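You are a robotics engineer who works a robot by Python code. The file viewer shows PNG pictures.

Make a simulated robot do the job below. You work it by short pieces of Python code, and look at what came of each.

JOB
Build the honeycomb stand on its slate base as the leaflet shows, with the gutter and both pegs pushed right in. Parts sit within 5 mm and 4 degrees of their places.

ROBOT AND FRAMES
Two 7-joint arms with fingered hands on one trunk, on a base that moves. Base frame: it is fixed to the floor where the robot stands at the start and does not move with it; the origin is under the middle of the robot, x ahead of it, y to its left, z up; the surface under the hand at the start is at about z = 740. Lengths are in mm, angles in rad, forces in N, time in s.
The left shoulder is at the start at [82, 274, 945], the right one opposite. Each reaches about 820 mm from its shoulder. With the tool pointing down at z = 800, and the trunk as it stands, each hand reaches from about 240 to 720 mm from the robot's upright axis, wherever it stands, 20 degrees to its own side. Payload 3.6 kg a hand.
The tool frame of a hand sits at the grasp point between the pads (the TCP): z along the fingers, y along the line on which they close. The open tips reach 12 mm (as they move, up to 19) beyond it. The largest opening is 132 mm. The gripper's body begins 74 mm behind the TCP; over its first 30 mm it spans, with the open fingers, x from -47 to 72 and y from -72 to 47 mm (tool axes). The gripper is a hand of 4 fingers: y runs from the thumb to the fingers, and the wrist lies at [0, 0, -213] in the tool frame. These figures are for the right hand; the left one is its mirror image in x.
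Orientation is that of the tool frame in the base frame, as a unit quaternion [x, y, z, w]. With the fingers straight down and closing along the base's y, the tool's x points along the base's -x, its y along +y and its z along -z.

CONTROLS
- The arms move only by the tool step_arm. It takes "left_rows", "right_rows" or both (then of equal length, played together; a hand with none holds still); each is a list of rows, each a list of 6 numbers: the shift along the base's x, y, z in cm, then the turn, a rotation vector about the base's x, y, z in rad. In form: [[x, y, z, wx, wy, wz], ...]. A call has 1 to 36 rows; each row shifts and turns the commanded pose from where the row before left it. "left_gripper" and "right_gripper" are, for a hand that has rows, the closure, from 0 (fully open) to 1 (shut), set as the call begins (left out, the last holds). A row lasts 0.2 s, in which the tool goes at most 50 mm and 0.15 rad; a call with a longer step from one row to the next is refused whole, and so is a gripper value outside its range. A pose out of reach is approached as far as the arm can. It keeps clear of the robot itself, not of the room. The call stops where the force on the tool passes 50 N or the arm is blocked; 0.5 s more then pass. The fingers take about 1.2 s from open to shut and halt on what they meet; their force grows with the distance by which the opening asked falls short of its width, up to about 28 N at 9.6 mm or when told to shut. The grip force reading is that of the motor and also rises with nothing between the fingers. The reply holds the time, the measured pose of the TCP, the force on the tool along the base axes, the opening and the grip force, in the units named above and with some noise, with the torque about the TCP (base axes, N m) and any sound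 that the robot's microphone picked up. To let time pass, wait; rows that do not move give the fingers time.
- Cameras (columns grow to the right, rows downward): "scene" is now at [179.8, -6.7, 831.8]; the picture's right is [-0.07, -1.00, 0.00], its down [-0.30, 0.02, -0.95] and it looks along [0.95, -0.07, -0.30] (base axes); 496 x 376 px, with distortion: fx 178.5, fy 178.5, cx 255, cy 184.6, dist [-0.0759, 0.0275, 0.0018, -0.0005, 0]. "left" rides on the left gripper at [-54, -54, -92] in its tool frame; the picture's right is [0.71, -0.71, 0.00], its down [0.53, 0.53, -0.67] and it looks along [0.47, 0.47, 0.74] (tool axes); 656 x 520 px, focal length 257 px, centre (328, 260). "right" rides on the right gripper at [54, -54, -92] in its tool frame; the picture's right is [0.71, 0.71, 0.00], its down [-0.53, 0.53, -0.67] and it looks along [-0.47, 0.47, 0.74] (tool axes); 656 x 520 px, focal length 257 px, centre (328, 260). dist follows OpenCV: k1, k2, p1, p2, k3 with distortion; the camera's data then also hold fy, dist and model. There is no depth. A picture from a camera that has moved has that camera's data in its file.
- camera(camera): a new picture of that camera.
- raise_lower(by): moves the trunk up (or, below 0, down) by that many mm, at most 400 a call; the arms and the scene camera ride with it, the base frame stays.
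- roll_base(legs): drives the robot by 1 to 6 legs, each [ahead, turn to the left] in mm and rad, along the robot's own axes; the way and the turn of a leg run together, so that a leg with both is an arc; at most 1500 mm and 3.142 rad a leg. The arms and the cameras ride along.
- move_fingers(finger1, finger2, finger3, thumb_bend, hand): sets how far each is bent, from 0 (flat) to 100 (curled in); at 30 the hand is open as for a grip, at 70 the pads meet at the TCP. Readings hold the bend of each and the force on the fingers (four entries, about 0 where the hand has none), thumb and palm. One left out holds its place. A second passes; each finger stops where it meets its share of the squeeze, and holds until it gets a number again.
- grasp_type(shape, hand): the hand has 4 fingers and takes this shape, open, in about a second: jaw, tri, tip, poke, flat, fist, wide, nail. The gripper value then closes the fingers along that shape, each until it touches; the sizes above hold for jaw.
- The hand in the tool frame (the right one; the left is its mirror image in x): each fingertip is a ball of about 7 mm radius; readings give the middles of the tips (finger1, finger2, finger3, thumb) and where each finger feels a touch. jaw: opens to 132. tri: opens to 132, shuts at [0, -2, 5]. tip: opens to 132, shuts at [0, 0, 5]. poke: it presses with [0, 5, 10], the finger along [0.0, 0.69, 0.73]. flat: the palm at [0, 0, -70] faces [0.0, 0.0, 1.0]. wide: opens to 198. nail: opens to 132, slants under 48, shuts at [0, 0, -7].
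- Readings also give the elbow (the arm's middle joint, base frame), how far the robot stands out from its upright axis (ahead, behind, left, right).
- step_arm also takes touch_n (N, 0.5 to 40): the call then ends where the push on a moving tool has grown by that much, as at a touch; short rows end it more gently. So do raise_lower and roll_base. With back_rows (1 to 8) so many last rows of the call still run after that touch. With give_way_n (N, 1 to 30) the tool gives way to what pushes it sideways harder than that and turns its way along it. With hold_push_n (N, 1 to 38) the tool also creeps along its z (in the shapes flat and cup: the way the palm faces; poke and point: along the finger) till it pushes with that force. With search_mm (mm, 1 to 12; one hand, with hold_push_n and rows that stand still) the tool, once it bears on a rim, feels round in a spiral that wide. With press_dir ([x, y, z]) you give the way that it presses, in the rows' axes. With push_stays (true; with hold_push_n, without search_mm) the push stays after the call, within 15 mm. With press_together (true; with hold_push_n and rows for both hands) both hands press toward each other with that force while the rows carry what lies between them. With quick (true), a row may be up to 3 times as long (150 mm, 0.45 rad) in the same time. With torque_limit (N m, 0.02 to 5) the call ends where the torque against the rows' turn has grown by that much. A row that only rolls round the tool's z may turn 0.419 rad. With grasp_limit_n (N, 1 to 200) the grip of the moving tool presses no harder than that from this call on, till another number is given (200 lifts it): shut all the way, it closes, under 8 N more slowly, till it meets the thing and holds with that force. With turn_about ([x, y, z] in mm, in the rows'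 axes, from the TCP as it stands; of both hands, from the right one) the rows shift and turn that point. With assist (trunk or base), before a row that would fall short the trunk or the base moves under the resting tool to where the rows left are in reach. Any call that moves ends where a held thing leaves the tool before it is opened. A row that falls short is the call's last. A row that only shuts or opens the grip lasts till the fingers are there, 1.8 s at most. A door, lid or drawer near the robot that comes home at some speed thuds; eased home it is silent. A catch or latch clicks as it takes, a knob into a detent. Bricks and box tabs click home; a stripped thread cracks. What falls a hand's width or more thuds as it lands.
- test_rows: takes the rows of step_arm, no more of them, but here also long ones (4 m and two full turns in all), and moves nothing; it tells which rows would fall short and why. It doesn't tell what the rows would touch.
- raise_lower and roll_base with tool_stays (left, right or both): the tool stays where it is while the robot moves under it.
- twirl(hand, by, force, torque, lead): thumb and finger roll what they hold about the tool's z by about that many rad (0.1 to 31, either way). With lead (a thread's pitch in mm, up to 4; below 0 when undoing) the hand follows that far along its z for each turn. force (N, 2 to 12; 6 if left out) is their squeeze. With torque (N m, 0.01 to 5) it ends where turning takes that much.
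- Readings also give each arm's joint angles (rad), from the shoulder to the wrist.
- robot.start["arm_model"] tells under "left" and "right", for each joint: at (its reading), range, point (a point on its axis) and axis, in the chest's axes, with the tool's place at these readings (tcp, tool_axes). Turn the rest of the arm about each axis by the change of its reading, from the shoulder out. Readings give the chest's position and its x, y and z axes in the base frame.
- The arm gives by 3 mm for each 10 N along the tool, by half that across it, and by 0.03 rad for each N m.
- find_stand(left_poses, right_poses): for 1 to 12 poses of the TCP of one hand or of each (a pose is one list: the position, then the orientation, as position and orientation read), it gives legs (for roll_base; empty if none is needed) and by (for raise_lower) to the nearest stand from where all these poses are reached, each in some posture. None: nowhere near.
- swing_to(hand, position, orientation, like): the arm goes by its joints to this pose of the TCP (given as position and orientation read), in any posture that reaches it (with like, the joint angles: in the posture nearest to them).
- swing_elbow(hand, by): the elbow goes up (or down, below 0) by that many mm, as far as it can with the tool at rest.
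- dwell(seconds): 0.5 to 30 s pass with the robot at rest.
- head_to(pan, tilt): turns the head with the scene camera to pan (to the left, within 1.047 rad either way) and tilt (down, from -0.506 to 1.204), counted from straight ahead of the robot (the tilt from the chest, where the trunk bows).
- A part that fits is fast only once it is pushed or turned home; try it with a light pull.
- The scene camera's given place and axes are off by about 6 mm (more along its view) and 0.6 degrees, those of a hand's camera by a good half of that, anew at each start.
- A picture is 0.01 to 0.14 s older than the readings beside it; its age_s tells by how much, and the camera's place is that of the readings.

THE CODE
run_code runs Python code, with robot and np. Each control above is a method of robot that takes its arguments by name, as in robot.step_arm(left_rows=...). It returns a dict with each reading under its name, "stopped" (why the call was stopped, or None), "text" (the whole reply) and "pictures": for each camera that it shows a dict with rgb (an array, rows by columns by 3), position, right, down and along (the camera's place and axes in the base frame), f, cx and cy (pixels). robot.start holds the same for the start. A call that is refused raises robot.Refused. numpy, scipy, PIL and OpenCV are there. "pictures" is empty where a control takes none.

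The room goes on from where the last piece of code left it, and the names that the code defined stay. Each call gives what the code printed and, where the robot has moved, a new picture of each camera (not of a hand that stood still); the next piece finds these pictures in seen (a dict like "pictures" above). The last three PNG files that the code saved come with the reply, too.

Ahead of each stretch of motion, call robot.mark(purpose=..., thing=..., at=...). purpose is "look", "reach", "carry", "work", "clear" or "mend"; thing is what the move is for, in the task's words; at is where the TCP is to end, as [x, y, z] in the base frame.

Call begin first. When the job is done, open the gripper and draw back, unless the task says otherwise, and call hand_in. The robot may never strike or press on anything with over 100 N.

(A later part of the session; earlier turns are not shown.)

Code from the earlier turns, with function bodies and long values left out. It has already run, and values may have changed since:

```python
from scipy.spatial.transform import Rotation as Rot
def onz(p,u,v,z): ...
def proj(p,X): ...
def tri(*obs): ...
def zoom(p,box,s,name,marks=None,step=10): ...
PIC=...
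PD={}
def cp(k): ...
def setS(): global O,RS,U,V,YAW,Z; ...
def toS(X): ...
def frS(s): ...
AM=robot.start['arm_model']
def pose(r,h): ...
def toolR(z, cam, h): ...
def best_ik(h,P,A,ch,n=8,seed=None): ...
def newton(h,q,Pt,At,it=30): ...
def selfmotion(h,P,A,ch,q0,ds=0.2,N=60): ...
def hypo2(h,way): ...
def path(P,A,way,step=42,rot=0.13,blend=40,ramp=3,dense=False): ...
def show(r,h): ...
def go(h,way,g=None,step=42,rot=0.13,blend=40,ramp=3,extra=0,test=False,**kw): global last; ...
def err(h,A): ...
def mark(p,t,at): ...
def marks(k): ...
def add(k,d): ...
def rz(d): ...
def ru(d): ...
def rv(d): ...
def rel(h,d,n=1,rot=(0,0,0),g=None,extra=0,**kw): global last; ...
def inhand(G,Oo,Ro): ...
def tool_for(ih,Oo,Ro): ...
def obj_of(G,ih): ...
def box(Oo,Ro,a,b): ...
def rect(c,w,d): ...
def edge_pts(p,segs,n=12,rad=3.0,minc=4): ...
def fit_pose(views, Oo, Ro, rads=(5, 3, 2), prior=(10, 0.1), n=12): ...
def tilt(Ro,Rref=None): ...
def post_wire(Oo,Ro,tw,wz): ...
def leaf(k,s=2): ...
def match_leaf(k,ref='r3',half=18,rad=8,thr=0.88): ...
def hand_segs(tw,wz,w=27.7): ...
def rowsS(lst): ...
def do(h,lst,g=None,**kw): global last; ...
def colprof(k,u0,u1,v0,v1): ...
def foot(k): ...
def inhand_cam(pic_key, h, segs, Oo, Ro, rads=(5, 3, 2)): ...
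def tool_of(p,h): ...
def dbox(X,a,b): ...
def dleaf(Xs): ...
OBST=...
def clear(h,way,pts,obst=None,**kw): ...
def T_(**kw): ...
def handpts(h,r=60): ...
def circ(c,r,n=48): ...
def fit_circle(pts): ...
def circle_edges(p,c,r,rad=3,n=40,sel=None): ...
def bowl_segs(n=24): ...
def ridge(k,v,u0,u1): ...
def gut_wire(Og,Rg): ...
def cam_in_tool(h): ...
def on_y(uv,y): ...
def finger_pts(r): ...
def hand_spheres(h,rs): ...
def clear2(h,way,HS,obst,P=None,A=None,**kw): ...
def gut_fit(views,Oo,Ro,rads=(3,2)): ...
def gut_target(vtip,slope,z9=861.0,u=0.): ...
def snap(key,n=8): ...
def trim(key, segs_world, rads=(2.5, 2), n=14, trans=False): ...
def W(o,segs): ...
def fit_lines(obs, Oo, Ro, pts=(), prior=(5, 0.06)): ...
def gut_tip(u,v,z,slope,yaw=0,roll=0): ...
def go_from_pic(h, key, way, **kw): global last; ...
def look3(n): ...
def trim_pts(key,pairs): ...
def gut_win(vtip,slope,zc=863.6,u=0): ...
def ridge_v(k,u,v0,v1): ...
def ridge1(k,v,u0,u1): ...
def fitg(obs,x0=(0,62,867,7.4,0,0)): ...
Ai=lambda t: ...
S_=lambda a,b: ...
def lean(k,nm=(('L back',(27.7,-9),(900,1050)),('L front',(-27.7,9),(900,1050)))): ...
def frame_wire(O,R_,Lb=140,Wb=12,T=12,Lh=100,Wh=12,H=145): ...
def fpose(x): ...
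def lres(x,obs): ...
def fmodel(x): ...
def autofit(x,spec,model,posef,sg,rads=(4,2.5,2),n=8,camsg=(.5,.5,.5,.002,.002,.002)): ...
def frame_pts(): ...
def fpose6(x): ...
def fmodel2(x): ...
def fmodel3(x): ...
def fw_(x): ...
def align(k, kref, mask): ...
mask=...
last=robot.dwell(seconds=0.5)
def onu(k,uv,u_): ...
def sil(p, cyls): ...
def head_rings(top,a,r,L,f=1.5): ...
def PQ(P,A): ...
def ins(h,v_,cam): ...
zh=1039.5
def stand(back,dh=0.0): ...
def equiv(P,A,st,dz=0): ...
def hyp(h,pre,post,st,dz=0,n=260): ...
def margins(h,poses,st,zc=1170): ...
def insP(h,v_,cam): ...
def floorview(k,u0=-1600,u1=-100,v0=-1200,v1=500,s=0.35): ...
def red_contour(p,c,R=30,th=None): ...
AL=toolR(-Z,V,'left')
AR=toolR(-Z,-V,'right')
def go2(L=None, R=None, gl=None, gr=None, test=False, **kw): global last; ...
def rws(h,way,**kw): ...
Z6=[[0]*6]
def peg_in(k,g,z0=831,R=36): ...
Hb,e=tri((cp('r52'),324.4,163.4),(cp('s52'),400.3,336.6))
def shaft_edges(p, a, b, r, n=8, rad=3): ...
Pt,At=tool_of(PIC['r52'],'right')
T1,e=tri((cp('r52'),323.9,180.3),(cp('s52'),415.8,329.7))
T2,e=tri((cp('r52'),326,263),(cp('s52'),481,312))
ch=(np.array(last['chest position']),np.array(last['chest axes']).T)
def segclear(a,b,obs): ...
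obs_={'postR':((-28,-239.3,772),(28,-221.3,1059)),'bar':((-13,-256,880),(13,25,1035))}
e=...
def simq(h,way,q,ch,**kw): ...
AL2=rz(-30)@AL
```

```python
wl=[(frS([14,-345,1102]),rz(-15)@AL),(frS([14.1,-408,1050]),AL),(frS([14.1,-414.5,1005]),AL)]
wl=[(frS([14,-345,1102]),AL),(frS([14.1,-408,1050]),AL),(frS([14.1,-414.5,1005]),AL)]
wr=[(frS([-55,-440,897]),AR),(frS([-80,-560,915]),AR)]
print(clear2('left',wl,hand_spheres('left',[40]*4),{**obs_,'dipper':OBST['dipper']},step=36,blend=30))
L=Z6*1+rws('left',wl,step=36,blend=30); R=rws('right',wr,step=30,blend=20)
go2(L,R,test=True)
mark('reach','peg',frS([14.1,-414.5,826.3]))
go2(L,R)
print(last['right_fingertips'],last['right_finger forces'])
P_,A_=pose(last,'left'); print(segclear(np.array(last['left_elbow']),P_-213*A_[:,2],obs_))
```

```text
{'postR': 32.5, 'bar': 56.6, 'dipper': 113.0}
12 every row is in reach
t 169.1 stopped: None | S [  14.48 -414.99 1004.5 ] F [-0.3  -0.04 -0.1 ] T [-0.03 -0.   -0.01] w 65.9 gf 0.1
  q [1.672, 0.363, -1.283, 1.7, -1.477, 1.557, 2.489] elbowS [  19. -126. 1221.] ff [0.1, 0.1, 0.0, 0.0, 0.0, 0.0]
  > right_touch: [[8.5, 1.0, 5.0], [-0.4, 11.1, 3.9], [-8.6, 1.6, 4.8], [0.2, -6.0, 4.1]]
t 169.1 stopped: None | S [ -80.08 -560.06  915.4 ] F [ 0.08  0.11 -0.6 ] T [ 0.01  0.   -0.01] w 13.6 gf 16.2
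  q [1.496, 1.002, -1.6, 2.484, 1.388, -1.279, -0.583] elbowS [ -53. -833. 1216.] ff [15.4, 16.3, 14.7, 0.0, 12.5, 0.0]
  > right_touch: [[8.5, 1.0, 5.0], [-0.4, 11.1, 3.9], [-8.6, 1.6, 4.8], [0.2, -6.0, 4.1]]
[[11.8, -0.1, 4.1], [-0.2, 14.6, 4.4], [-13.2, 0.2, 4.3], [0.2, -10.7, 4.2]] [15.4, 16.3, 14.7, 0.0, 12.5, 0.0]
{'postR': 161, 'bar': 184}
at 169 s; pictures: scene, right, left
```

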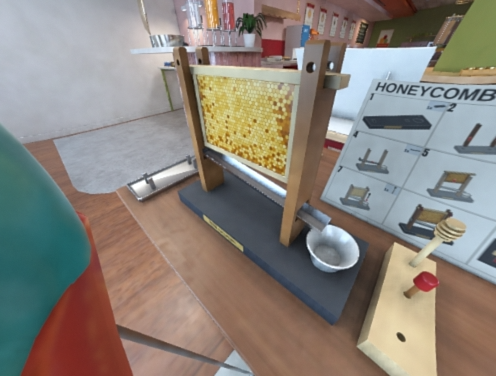

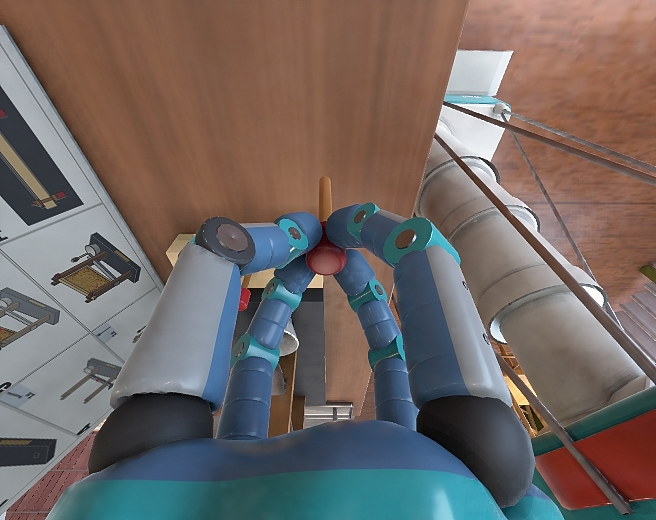

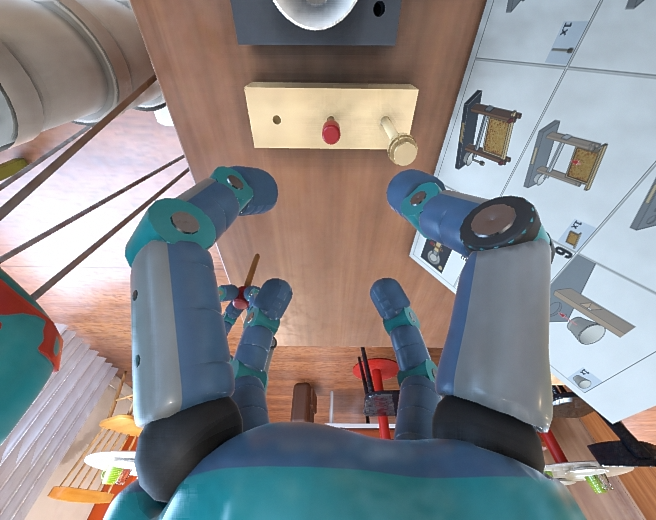

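```python
for c_ in 'lsr': snap(c_+'53',6)
last=robot.swing_elbow(hand='left',by=115); show(last,'left')
ch=(np.array(last['chest position']),np.array(last['chest axes']).T)
wl=[(frS([14.1,-414.5,826]),AL)]
for p_,q_,el,a_ in simq('left',wl,last['left_joint angles'],ch,step=30)[1::2]: print(np.round(toS(p_)),np.round(q_,2),np.round(toS(el)),segclear(el,p_-213*a_[:,2],obs_))
if toS(last['left_elbow'])[2]>1310:
    go('left',[(frS([14.1,-414.5,885]),AL)],g=0.6,step=30)
    P_,A_=pose(last,'left'); print(segclear(np.array(last['left_elbow']),P_-213*A_[:,2],obs_))
    snap('l54',4); pg=peg_in('l54',(14.1,-414.5)); Pt,At=tool_of(PIC['l54'],'left'); print(toS(Pt),tilt(At,AL))
```

```text
t 170.4 stopped: None | S [  14.82 -414.53 1004.3 ] F [ 1.02 -0.05 -0.8 ] T [ 0.01 -0.01 -0.03] w 65.9 gf 0.0
  q [2.096, 0.391, -1.749, 1.702, -1.065, 1.1, 2.342] elbowS [ -17. -155. 1338.] ff [0.0, 0.0, 0.2, 0.0, 0.0, 0.0]
  > right_touch: [[7.4, 1.2, 4.8], [-0.1, 10.8, 4.1], [-8.6, 0.4, 4.2], [-0.2, -5.8, 4.5]]
[  15. -415.  994.] [ 2.08  0.38 -1.76  1.7  -1.08  1.08  2.35] [ -14. -155. 1331.] {'postR': 210, 'bar': 224}
[  15. -415.  945.] [ 2.02  0.32 -1.83  1.69 -1.16  0.99  2.38] [  -6. -167. 1305.] {'postR': 175, 'bar': 187}
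[  14. -415.  885.] [ 1.93  0.23 -1.91  1.65 -1.25  0.9   2.42] [   2. -182. 1270.] {'postR': 136, 'bar': 145}
[  14. -415.  836.] [ 1.85  0.16 -1.98  1.59 -1.31  0.84  2.44] [   5. -194. 1236.] {'postR': 106, 'bar': 113}
t 172.1 stopped: None | S [  11.6  -416.03  883.5 ] F [-0.62  0.11  0.3 ] T [ 0.   -0.01  0.01] w 53.2 gf 0.1
  q [1.934, 0.236, -1.909, 1.662, -1.257, 0.901, 2.429] elbowS [   2. -187. 1270.] ff [0.0, 0.1, 0.0, 0.0, 0.1, 0.1]
  > right_touch: [[8.3, 1.9, 4.5], [-0.1, 10.9, 4.2], [-8.6, 0.1, 4.8], [0.2, -6.8, 4.5]]
{'postR': 137, 'bar': 146}
l54 [  15.13 -410.68  831.      8.13   21.9 ] 1.26
[  13.7  -414.2   883.79] [ 0.01 -0.06 -0.02]
at 172 s; pictures: scene, left
```

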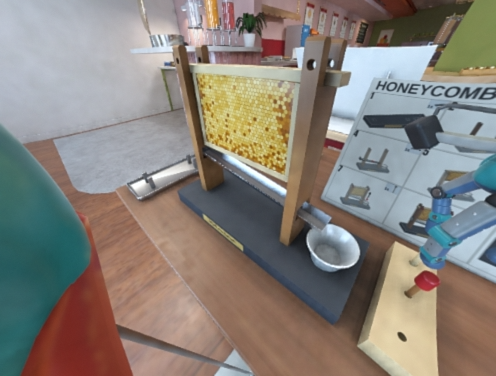

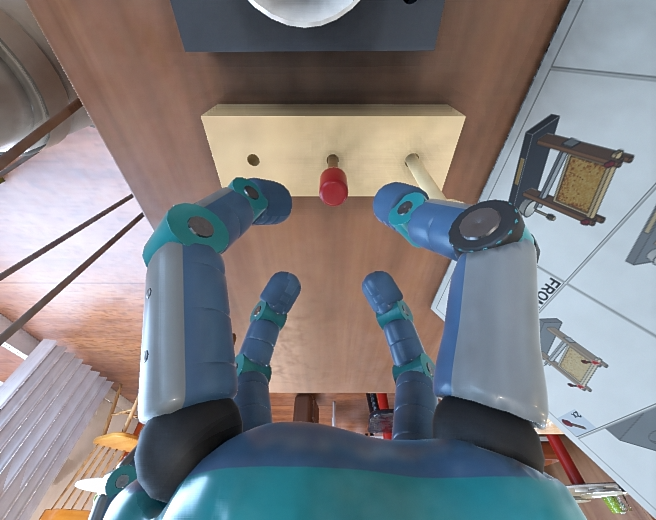

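```python
p=cp('l54'); c=red_contour(p,proj(p,frS([14.1,-414.5,821]))[0],36)
zoom(p,(300,140,370,220),12,'a.png',[np.array([frS([14.5,-414.3,z_])+8.6*(np.cos(t)*U+np.sin(t)*V) for t in np.linspace(0,6.3,30)]) for z_ in (831,810.5)]+[np.array([frS([14.7,-414.2,777.3])+4.7*(np.cos(t)*U+np.sin(t)*V) for t in np.linspace(0,6.3,30)])])
print(c.min(0),c.max(0))
zoom(p,(235,145,275,175),16,'b.png',[frS([[-44.4,-414.2,777.3]])])
for k in ('l53','l54'): print(k,toS(onz(cp(k),*( (276.7,119.8) if k=='l53' else (253,160)),777.3)))
```

```text
[319.12 167.38] [346.62 205.62]
l53 [ -44.08 -412.88  777.3 ]
l54 [ -43.84 -410.55  777.3 ]
at 172 s; pictures: a.png, b.png
```

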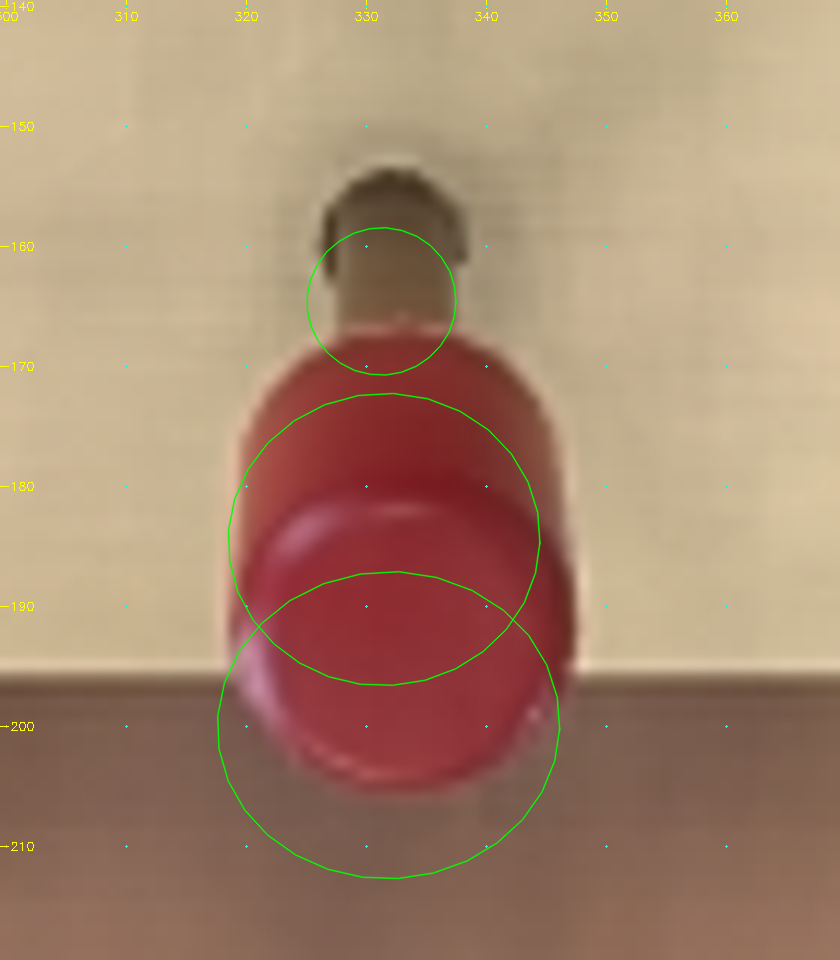

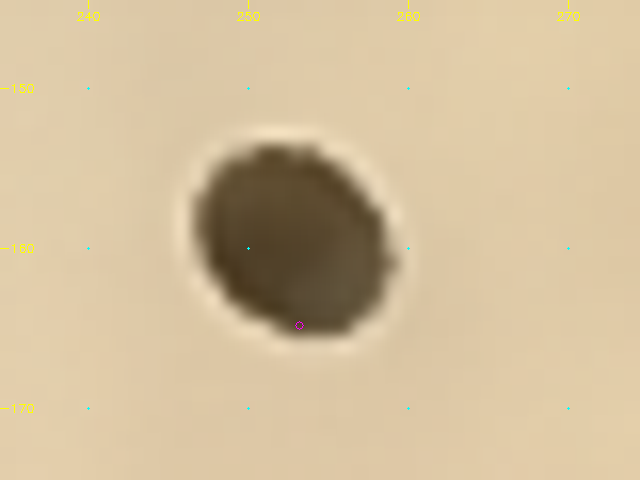

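```python
zoom(p,(170,30,470,180),5,'a.png',[frS([[u_,-350.5,z_]]) for u_ in (-75,75) for z_ in (772.25,741)])
pr=cp('r52')
print([np.round(toS(onz(pr,*uv,777.3)),1) for uv in ((324.4,163.4),(244.5,163.7),(164,164),(369,117.5),(361.5,199.3),(103,119.5))])
zoom(pr,(90,90,390,240),5,'b.png',None)
```

```text
[array([ -43.3, -413.8,  777.3]), array([  16.8, -413.7,  777.3]), array([  77.4, -413.7,  777.3]), array([ -73.6, -444.7,  777.3]), array([ -73.8, -383.7,  777.3]), array([ 105.4, -444. ,  777.3])]
at 172 s; pictures: a.png, b.png
```

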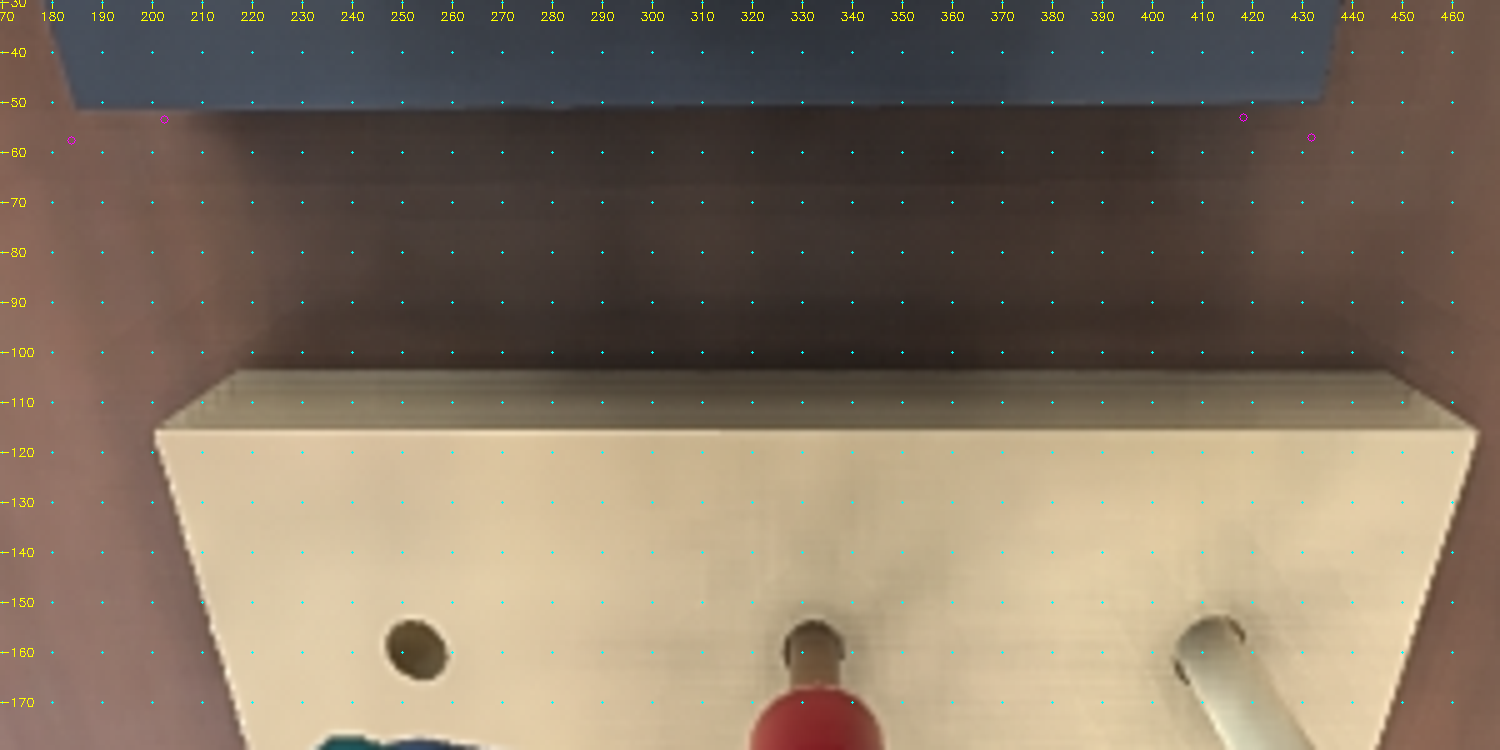

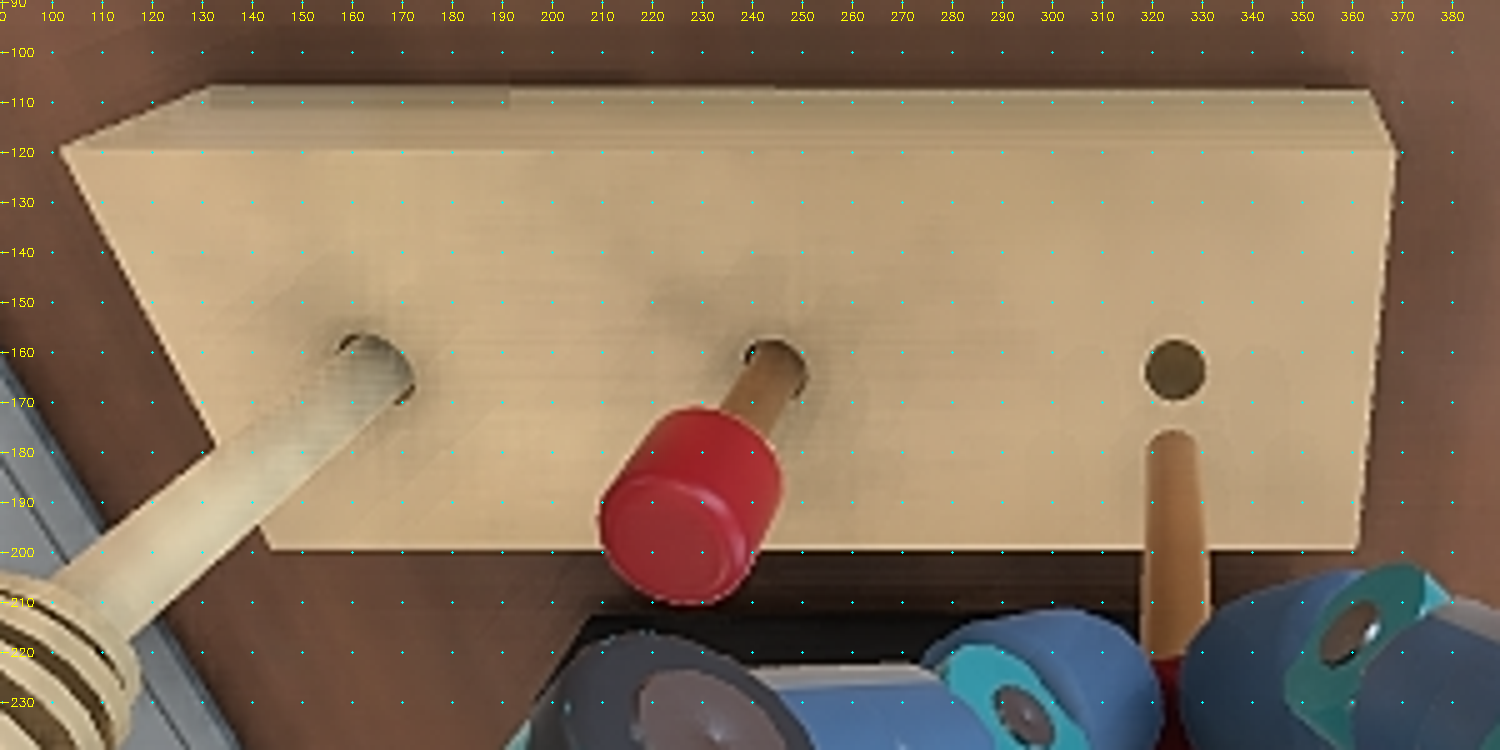

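```python
mark('reach','peg',frS([15,-411.5,826.3]))
do('left',[([0.4,1.0,-9],1),([1.0,2.3,-38],2),([0,0,-8],1),([0,0,-2.3],1),([0,0,0],1)],g=0.72)
P_,A_=pose(last,'left'); print(segclear(np.array(last['left_elbow']),P_-213*A_[:,2],obs_))
snap('l55',4); Pt,At=tool_of(PIC['l55'],'left'); print(toS(Pt),tilt(At,AL)); pg=peg_in('l55',(15,-411.5),R=45)
zoom(cp('l55'),(236,150,426,340),6,'a.png',None)
```

```text
t 173.8 stopped: None | S [  14.91 -412.5   827.9 ] F [ 0.58  0.19 -0.2 ] T [ 0.   -0.01  0.02] w 37.0 gf 0.1
  q [1.84, 0.162, -1.99, 1.593, -1.335, 0.826, 2.452] elbowS [   6. -192. 1235.] ff [0.0, 0.0, 0.1, 0.1, 0.0, 0.1]
  > right_touch: [[8.2, 0.3, 4.9], [0.8, 11.4, 3.9], [-9.5, 1.1, 5.0], [1.1, -7.0, 4.1]]
{'postR': 101, 'bar': 108}
[  13.67 -411.76  827.88] [ 0.02 -0.04 -0.04]
l55 [  13.77 -411.04  831.      8.69   20.41] 1.52
at 174 s; pictures: scene, left, a.png
```

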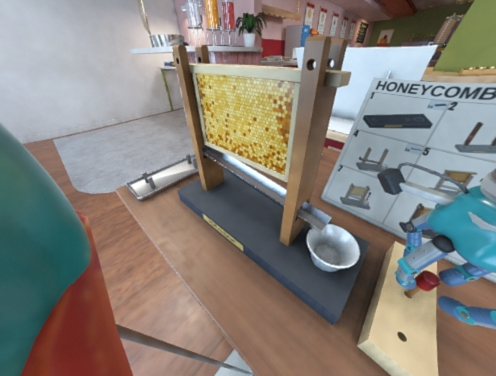

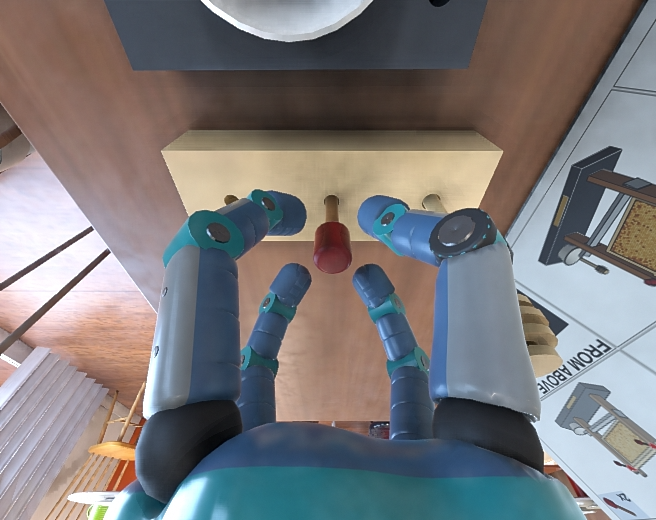

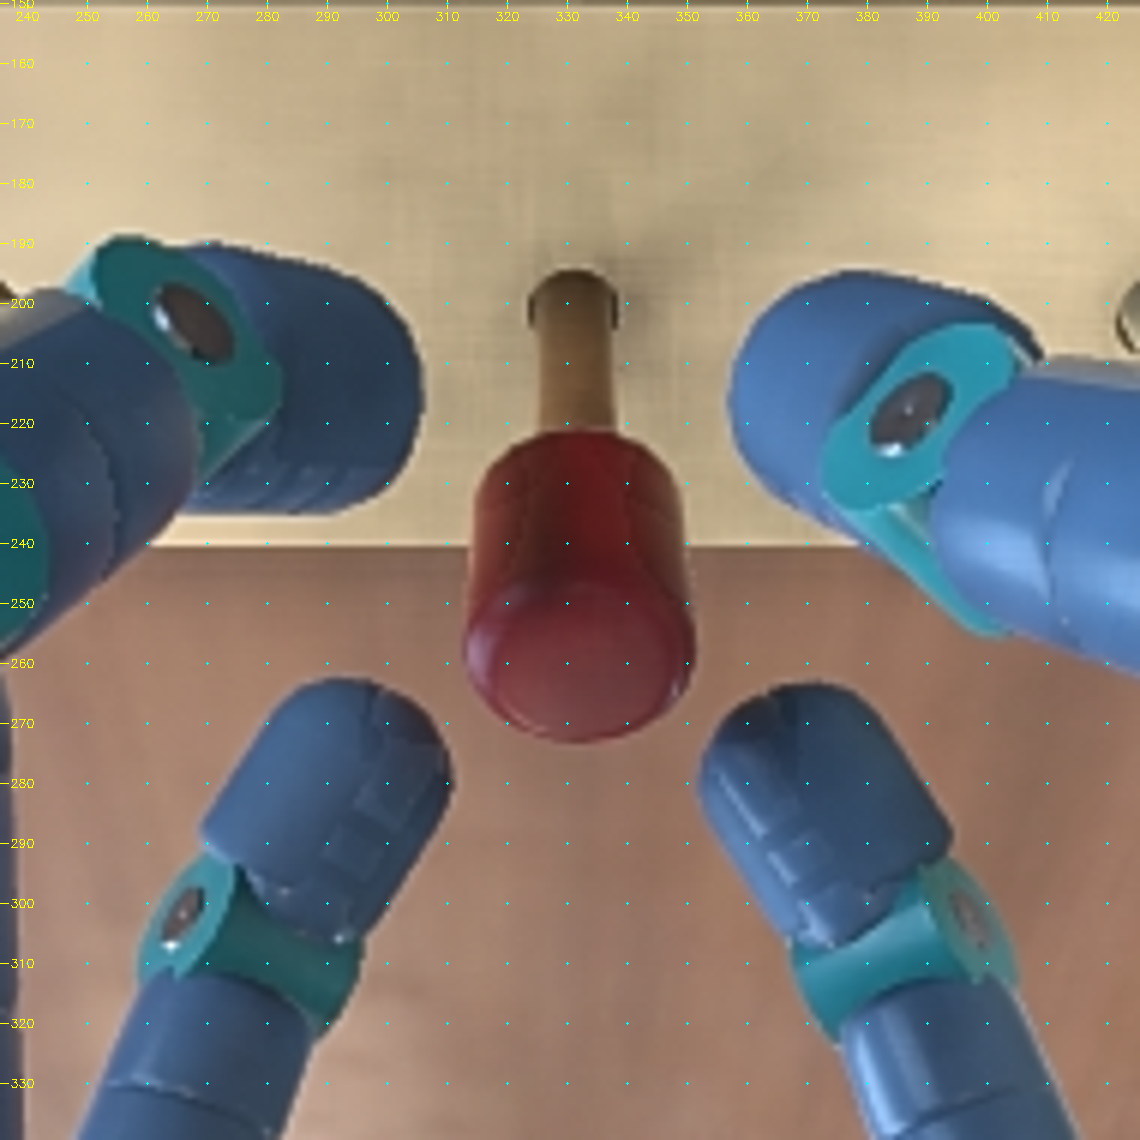

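```python
do('left',[([0.1,1.0,-1.6],1),([0,0,0],6)],g=1.0,grasp_limit_n=16)
print(last['left_fingertips'])
snap('l56',4)
if min(last['left_finger forces'][i] for i in (0,1,2,4))>6:
    mark('carry','peg',frS([14.5,-411,882]))
    do('left',[([0,0,4],1),([0,0,8],1),([0,0,37],3),([0,0,7],1)])
    print(last['left_fingertips'])
    snap('l57',6); snap('s57',6); snap('r57',6); align('s57','s39',mask[:11]+mask[15:17])
    zoom(cp('l57'),(236,130,426,320),6,'a.png',None)
    zoom(cp('s57'),(376,220,496,376),8,'b.png',None)
    zoom(cp('r57'),(170,230,330,390),7,'c.png',None)
```

```text
t 175.7 stopped: None | S [  14.77 -412.21  826.6 ] F [ 0.18  0.13 -0.8 ] T [0.01 0.01 0.  ] w 13.3 gf 15.9
  q [1.836, 0.162, -1.993, 1.593, -1.339, 0.822, 2.452] elbowS [   6. -192. 1229.] ff [13.3, 15.4, 13.7, 0.0, 15.5, 0.0]
  > left_touch: [[-7.4, -0.2, 5.6], [0.0, 9.6, 5.0], [9.9, 0.6, 3.6], [-0.2, -7.9, 4.9]]
  > right_touch: [[7.4, -0.6, 4.8], [0.2, 10.7, 4.2], [-9.7, 0.4, 4.8], [0.6, -7.1, 5.6]]
[[-12.1, 0.7, 5.2], [-0.2, 13.4, 4.8], [14.5, 0.3, 3.8], [-0.6, -11.6, 5.1]]
t 177.4 stopped: None | S [  14.76 -411.51  881.6 ] F [ 0.01 -0.1   0.1 ] T [-0.01 -0.   -0.03] w 13.3 gf 15.4
  q [1.929, 0.244, -1.916, 1.67, -1.265, 0.894, 2.431] elbowS [  -1. -179. 1268.] ff [13.5, 15.2, 13.5, 0.0, 15.4, 0.0]
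  > left_touch: [[-8.7, -0.8, 4.9], [-0.1, 9.8, 5.5], [10.2, -0.4, 4.1], [-0.3, -7.4, 4.3]]
  > right_touch: [[8.0, 0.1, 4.8], [0.1, 9.9, 4.3], [-9.0, -0.3, 5.3], [0.7, -6.9, 5.7]]
[[-12.1, 0.7, 5.2], [-0.2, 13.4, 4.8], [14.5, 0.3, 3.8], [-0.6, -11.6, 5.1]]
s57 align [-0.77 -0.73  0.15] [0.08 0.   0.02] rms 0.18
at 177 s; pictures: scene, left, a.png, b.png, c.png
```

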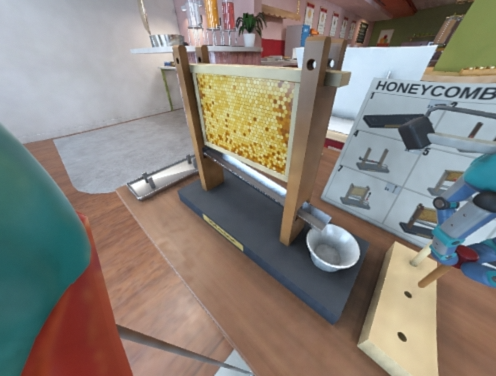

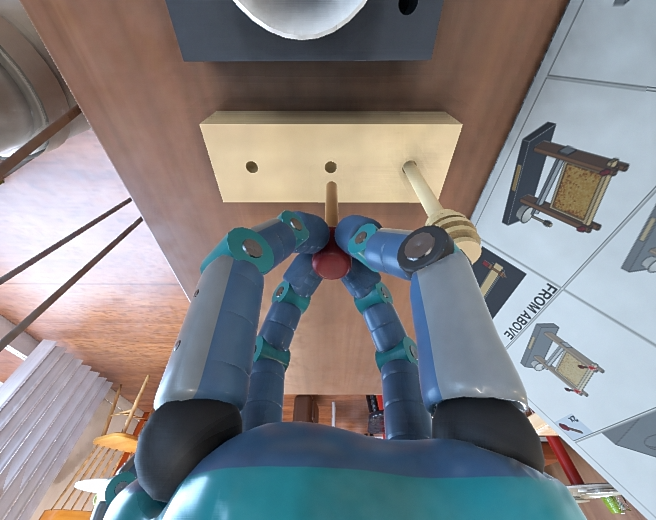

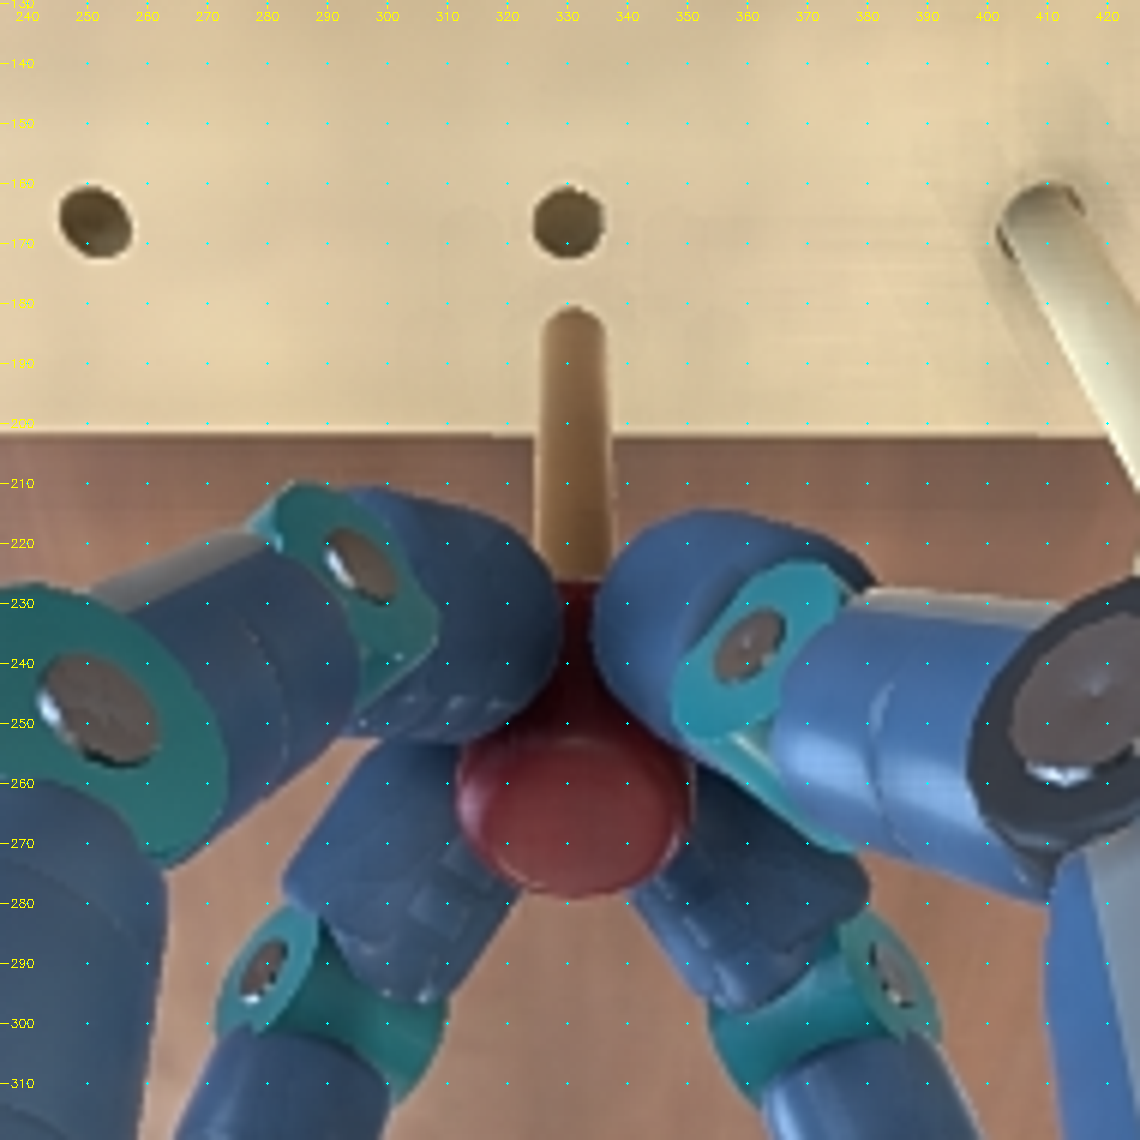

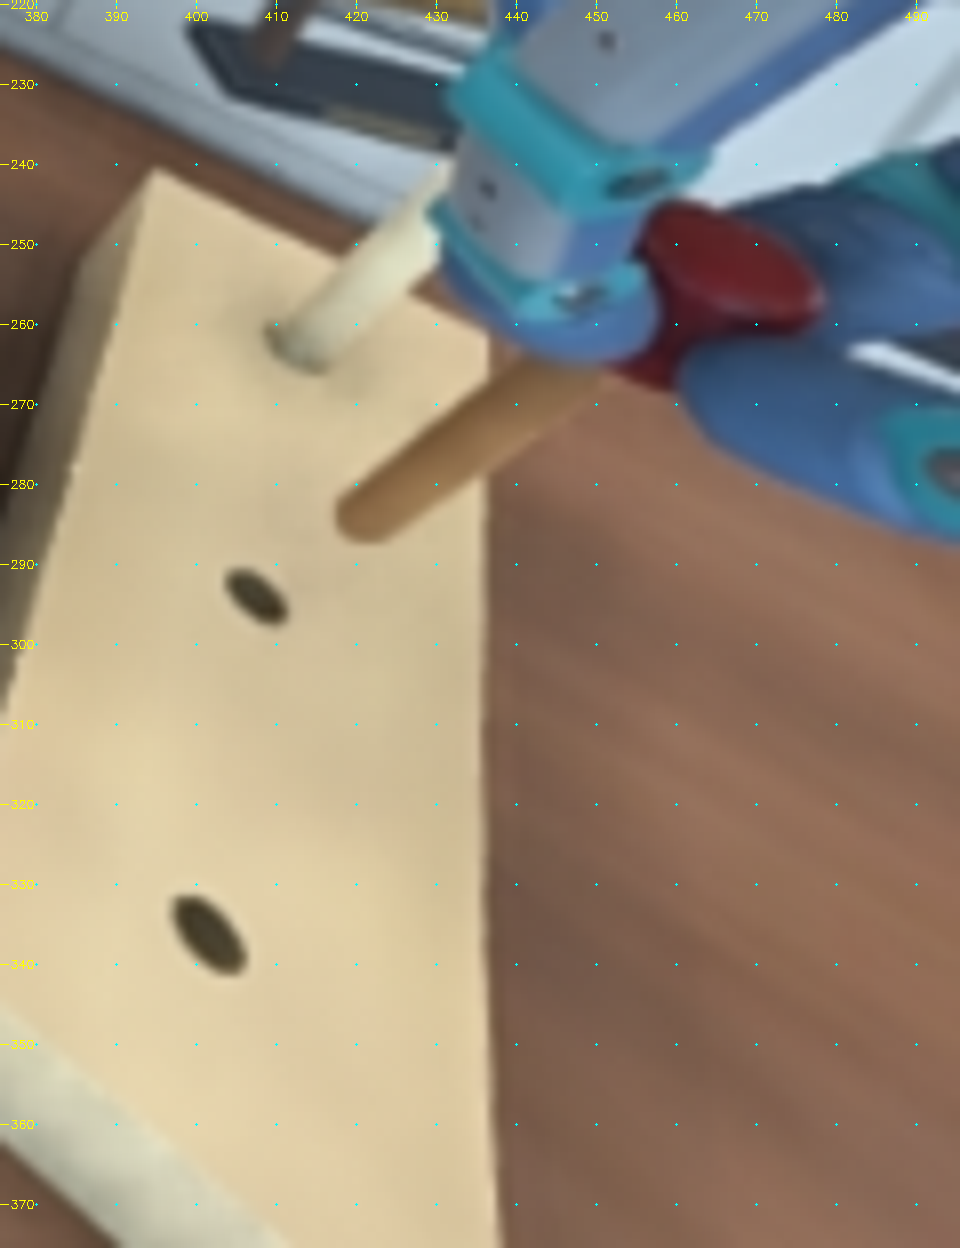

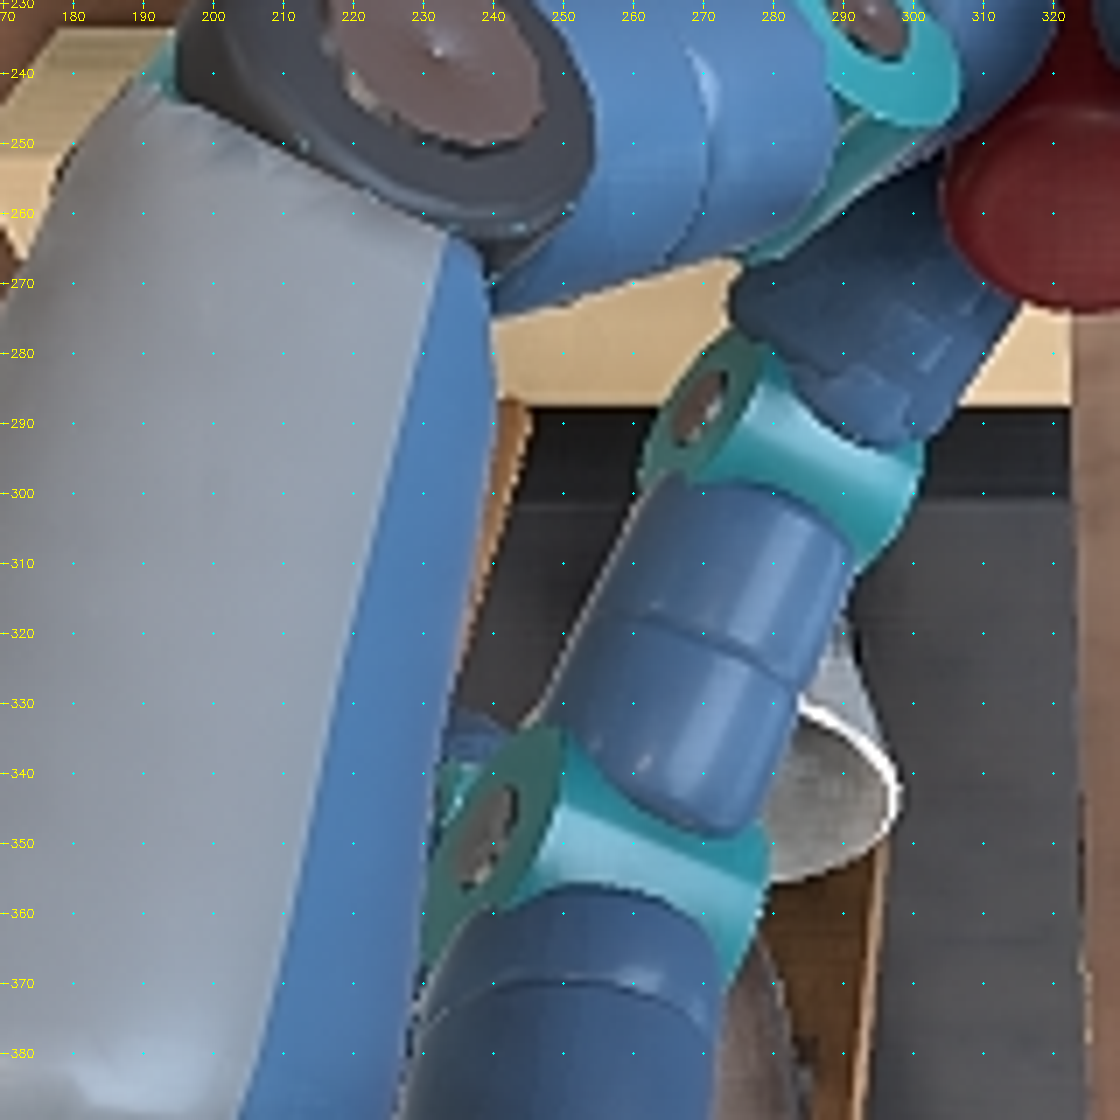

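```python
Hb,e=tri((cp('l57'),330.2,166.4),(cp('s57'),407.6,294.1)); print('block hole',toS(Hb),e)
PD['l57']=np.zeros(6); 
Hs=onz(cp('s57'),407.6,294.1,777.0); Hl=onz(cp('l57'),330.2,166.4,777.0); print(toS(Hs),toS(Hl))
pl=dict(cp('l57')); pl['position']=pl['position']+(Hs-Hl); Pt,At=tool_of(PIC['l57'],'left'); Pt=Pt+(Hs-Hl)
T1,e=tri((pl,331.0,185.3),(cp('s57'),421.5,283.7)); tipL=At.T@(T1-Pt); print('tip',toS(T1),e,'in tool',tipL)
# sweep of both hands during the drive
obs3={'postR':OBST['postR'],'bar':((-13,-256,880),(13,25,1035)),'bowl':((-41,-340,770),(41,-258,805)),'gut':((-19,-285,820),(19,12,878)),'dipper':OBST['dipper'],'block':((-75,-446,740),(107,-383,778))}
x,y,hd=last['robot x, y, heading']
for h in ('left','right'):
    P,A=pose(last,h); HS=np.vstack([hand_spheres(h,[13]*4),[[0,0,z_,4] for z_ in range(15,75,5)]]); X=P+HS[:,:3]@A.T; rad=HS[:,3]
    el=np.array(last[h+'_elbow']); wr=P-213*A[:,2]; X=np.vstack([X,wr+np.linspace(0,1,10)[:,None]*(el-wr)]); rad=np.r_[rad,[50]*10]
    out={}
    for t in np.linspace(0.001,1,30):
        st=stand(300*t,0.35*t); Y=(X-[x,y,0])@Rot.from_rotvec([0,0,st[2]-hd]).as_matrix().T+[st[0],st[1],0]
        for k,o in obs3.items(): out[k]=min(out.get(k,1e9),round(float((dbox(toS(Y),*o)-rad).min())))
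    print(h,out)
st=stand(300,0.35)
print(hyp('right',[],[(frS([-200,-330,1000]),rv(-60)@AR),(frS([-130,-230.3,zh]),toolR(U,-V,'right'))]+insP('right',-230.3,-V),st))
print(hyp('left',[],[(frS([-200,-150,1000]),rv(-45)@AL),(frS([-130,0,zh]),toolR(U,V,'left'))]+insP('left',0,V),st))
print((rv(-90)@AL)[:,2]@RS)
```

```text
block hole [  14.46 -412.97  777.13] [array([0.1, 1.6]), array([-1.1, -0.4])]
[  14.97 -414.24  777.  ] [  14.4  -411.78  777.  ]
tip [  15.31 -414.03  809.84] [array([0. , 0.7]), array([-0.5, -0.1])] in tool [ 1.08  0.44 73.53]
left {'postR': 44, 'bar': 34, 'bowl': 41, 'gut': 65, 'dipper': 18, 'block': 30}
right {'postR': 268, 'bar': 258, 'bowl': 217, 'gut': 239, 'dipper': 154, 'block': 123}
5 rows: right hand would fall short: row 2, 3, 4, 5 (row 2: the arm would meet the other arm; short by 93.0 mm and 0.454 rad; the last pose is in reach with the trunk moved by -200.0 mm; with assist the robot looks for a place from which the rows are in reach)
6 rows: left hand would fall short: row 4 (row 4: joint 5 at its end (1 is at the shoulder); short by 80.0 mm and 0.367 rad; another posture of the arm reaches the last pose; with assist the robot looks for a place from which the rows are in reach)
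[1. 0. 0.]
at 177 s; pictures: scene
```

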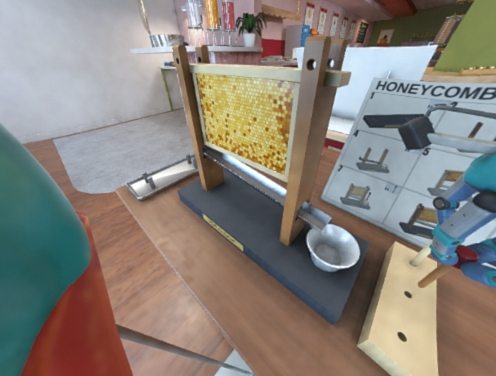

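```python
def after(h,st):
    x,y,hd=last['robot x, y, heading']; P,A=pose(last,h); R_=Rot.from_rotvec([0,0,st[2]-hd]).as_matrix()
    return R_@(P-[x,y,0])+[st[0],st[1],0],R_@A
def sim2(h,way,st,q=None,verbose=False):
    x,y,hd=last['robot x, y, heading']; R_=Rot.from_rotvec([0,0,st[2]-hd]).as_matrix()
    c=R_@(np.array(last['chest position'])-[x,y,0])+[st[0],st[1],0]; C=R_@np.array(last['chest axes']).T
    P,A=after(h,st); _,pos,ro=path(P,A,way,dense=True); q=np.array(last[h+'_joint angles'] if q is None else q); rg=np.array(AM[h]['range']); mm=(9,0)
    for p_,r_ in zip(pos,ro):
        q,ok,J,pt=newton(h,q,C.T@(p_-c),C.T@r_.as_matrix()); mg=np.minimum(q-rg[:,0],rg[:,1]-q)
        if mg.min()<mm[0]: mm=(round(float(mg.min()),2),int(mg.argmin()+1))
        if verbose: print(np.round(toS(p_)),np.round(q,2),np.round(toS(c+C@pt[3])))
    return mm,np.round(q,2),np.round(toS(c+C@pt[3]))
def test2(wl,wr,st,dl=0,dr=0):
    a={}
    for h,w,d in (('left',wl,dl),('right',wr,dr)):
        P,A=pose(last,h); a[h]=Z6*d+path(P,A,[equiv(p,A_,st) for p,A_ in w],step=45,rot=0.145)
    n=max(len(a['left']),len(a['right']))
    return '%d: '%n+robot.test_rows(left_rows=a['left']+Z6*(n-len(a['left'])),right_rows=a['right']+Z6*(n-len(a['right'])))['text'].split('\nleft fing')[0][:420]
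for back,dh in ((300,0.35),(330,0.3)):
    st=stand(back,dh); print(back,dh,'after drive L',np.round(toS(after('left',st)[0])),'R',np.round(toS(after('right',st)[0])))
    for nm,cam in (('V',V),('VZ',V+Z),('Z',Z),('V-Z',V-Z)):
        A_=toolR(U,cam,'left'); print('  L',nm,sim2('left',[(frS([-135,0,zh]),A_),(frS([-43,0,zh]),A_)],st))
    for nm,cam in (('-V',-V),('-VZ',Z-V),('Z',Z)):
        A_=toolR(U,cam,'right'); print('  R',nm,sim2('right',[(frS([-135,-230,zh]),A_),(frS([-43,-230,zh]),A_)],st))
    for cl in (V,Z):
        AiL=toolR(U,cl,'left'); AiR=toolR(U,-V,'right')
        print(test2([(frS([-135,0,zh]),AiL),(frS([-43,0,zh]),AiL)],[(frS([-135,-230,zh]),AiR),(frS([-43,-230,zh]),AiR)],st,0,3))
```

```text
300 0.35 after drive L [-289. -329.  882.] R [-327. -501.  915.]
  L V ((-0.86, 5), array([ 1.72,  0.8 , -2.25,  1.53, -3.71,  0.92,  3.56]), array([-449.,   63., 1246.]))
  L VZ ((-0.73, 5), array([ 1.91,  0.56, -2.68,  1.52, -3.58,  1.09,  3.12]), array([-414.,   -6., 1282.]))
  L Z ((-0.56, 5), array([ 1.99,  0.28, -3.02,  1.51, -3.41,  1.19,  2.65]), array([-388.,  -82., 1283.]))
  L V-Z ((-1.0, 7), array([ 1.43,  0.93, -1.78,  1.54, -3.77,  0.75,  4.  ]), array([-483.,  104., 1185.]))
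  R -V ((0.03, 4), array([ 1.79,  0.07, -2.  ,  1.24,  0.48, -1.63, -0.12]), array([-264., -466., 1208.]))
  R -VZ ((0.03, 4), array([ 1.9 ,  0.01, -2.16,  1.24,  0.67, -1.56, -0.79]), array([-283., -447., 1230.]))
  R Z ((0.03, 4), array([ 1.97, -0.04, -2.27,  1.23,  0.78, -1.5 , -1.51]), array([-298., -434., 1241.]))
19: left hand would fall short: row 9, 10, 11, 12, 13 (row 9: joint 5 at its end (1 is at the shoulder); short by 8.0 mm and 0.035 rad; another posture of the arm reaches the last pose; with assist the robot looks for a place from which the rows are in reach)
20: left hand would fall short: row 14, 15, 16, 17 (row 14: joint 3, 5 at its end (1 is at the shoulder); short by 24.0 mm and 0.14 rad; another posture of the arm reaches the last pose; with assist the robot looks for a place from which the rows are in reach)
330 0.3 after drive L [-316. -343.  882.] R [-363. -513.  915.]
  L V ((-0.84, 5), array([ 1.7 ,  0.8 , -2.25,  1.45, -3.7 ,  0.89,  3.57]), array([-456.,   58., 1241.]))
  L VZ ((-0.71, 5), array([ 1.88,  0.58, -2.67,  1.44, -3.57,  1.04,  3.12]), array([-426.,   -6., 1274.]))
  L Z ((-0.55, 5), array([ 1.96,  0.33, -3.  ,  1.44, -3.41,  1.13,  2.63]), array([-404.,  -75., 1277.]))
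  L V-Z ((-1.02, 7), array([ 1.43,  0.92, -1.78,  1.46, -3.76,  0.73,  4.02]), array([-487.,   98., 1184.]))
  R -V ((0.03, 4), array([ 1.75,  0.02, -1.98,  1.07,  0.42, -1.5 , -0.19]), array([-303., -473., 1190.]))
  R -VZ ((0.03, 4), array([ 1.85, -0.03, -2.15,  1.06,  0.61, -1.44, -0.87]), array([-318., -456., 1210.]))
  R Z ((0.03, 4), array([ 1.91, -0.08, -2.27,  1.06,  0.73, -1.38, -1.58]), array([-331., -443., 1220.]))
19: left hand would fall short: row 9, 10, 11, 12, 13 (row 9: joint 5 at its end (1 is at the shoulder); short by 7.0 mm and 0.035 rad; another posture of the arm reaches the last pose; with assist the robot looks for a place from which the rows are in reach)
20: left hand would fall short: row 14, 15, 16, 17 (row 14: joint 3, 5 at its end (1 is at the shoulder); short by 23.0 mm and 0.122 rad; another posture of the arm reaches the last pose; with assist the robot looks for a place from which the rows are in reach)
at 177 s; pictures: scene
```

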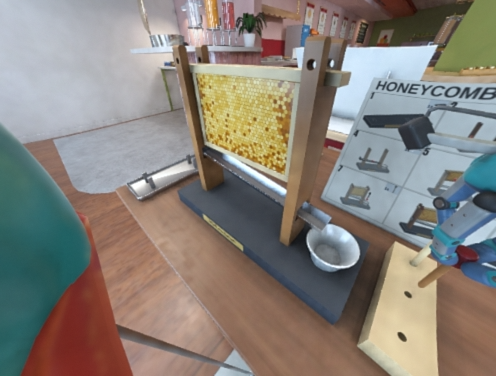

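```python
st=stand(300,0.35)
def chest_after(st):
    x,y,hd=last['robot x, y, heading']; R_=Rot.from_rotvec([0,0,st[2]-hd]).as_matrix()
    return R_@(np.array(last['chest position'])-[x,y,0])+[st[0],st[1],0],R_@np.array(last['chest axes']).T
AiL=toolR(U,V,'left'); AiR=toolR(U,-V,'right')
cha=chest_after(st)
for q0 in ([1.43,0.93,-1.78,1.54,-0.6,-0.75,0.3],[0.9,0.9,-1.0,1.8,-2.2,0.8,2.2]):
    for q_,mg,j,el in selfmotion('left',frS([-135,0,zh]),AiL,cha,np.array(q0))[::2]:
        if mg>0: print('  ',np.round(q_,2),round(mg,2),j,np.round(toS(el)))
    print()
print(last['left_joint angles'])
```

```text
[ 1.83  0.93 -2.44  1.91 -0.6  -1.17  0.39] 0.13 3 [-482.   84. 1282.]
   [ 1.67  1.06 -2.18  1.92 -0.64 -1.06  0.2 ] 0.39 3 [-510.  117. 1249.]
   [ 1.37  1.16 -1.77  1.93 -0.64 -0.9  -0.05] 0.58 4 [-545.  144. 1194.]
   [ 1.16  1.17 -1.49  1.93 -0.62 -0.8  -0.22] 0.58 4 [-565.  152. 1157.]
   [ 0.96  1.13 -1.22  1.93 -0.57 -0.72 -0.41] 0.59 4 [-581.  153. 1117.]
   [ 0.78  1.07 -0.98  1.92 -0.48 -0.64 -0.63] 0.59 4 [-595.  146. 1076.]
   [ 0.64  0.97 -0.76  1.91 -0.37 -0.57 -0.89] 0.6 4 [-605.  132. 1037.]
   [ 0.54  0.86 -0.59  1.91 -0.22 -0.52 -1.17] 0.6 4 [-612.  113. 1000.]
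   [ 0.47  0.74 -0.45  1.9  -0.05 -0.5  -1.47] 0.61 4 [-614.   89.  969.]
   [ 0.41  0.61 -0.32  1.9   0.13 -0.51 -1.78] 0.61 4 [-614.   60.  941.]
   [ 0.38  0.47 -0.19  1.9   0.29 -0.54 -2.08] 0.61 4 [-609.   25.  917.]
   [ 0.36  0.3  -0.06  1.9   0.43 -0.6  -2.39] 0.62 4 [-600.  -17.  898.]
   [ 0.36  0.12  0.08  1.9   0.54 -0.7  -2.68] 0.33 7 [-585.  -66.  887.]
   [ 0.39 -0.08  0.26  1.9   0.59 -0.82 -2.94] 0.06 7 [-563. -121.  888.]


[1.929, 0.244, -1.916, 1.67, -1.265, 0.894, 2.431]
at 177 s; pictures: none, as the robot has not moved
```

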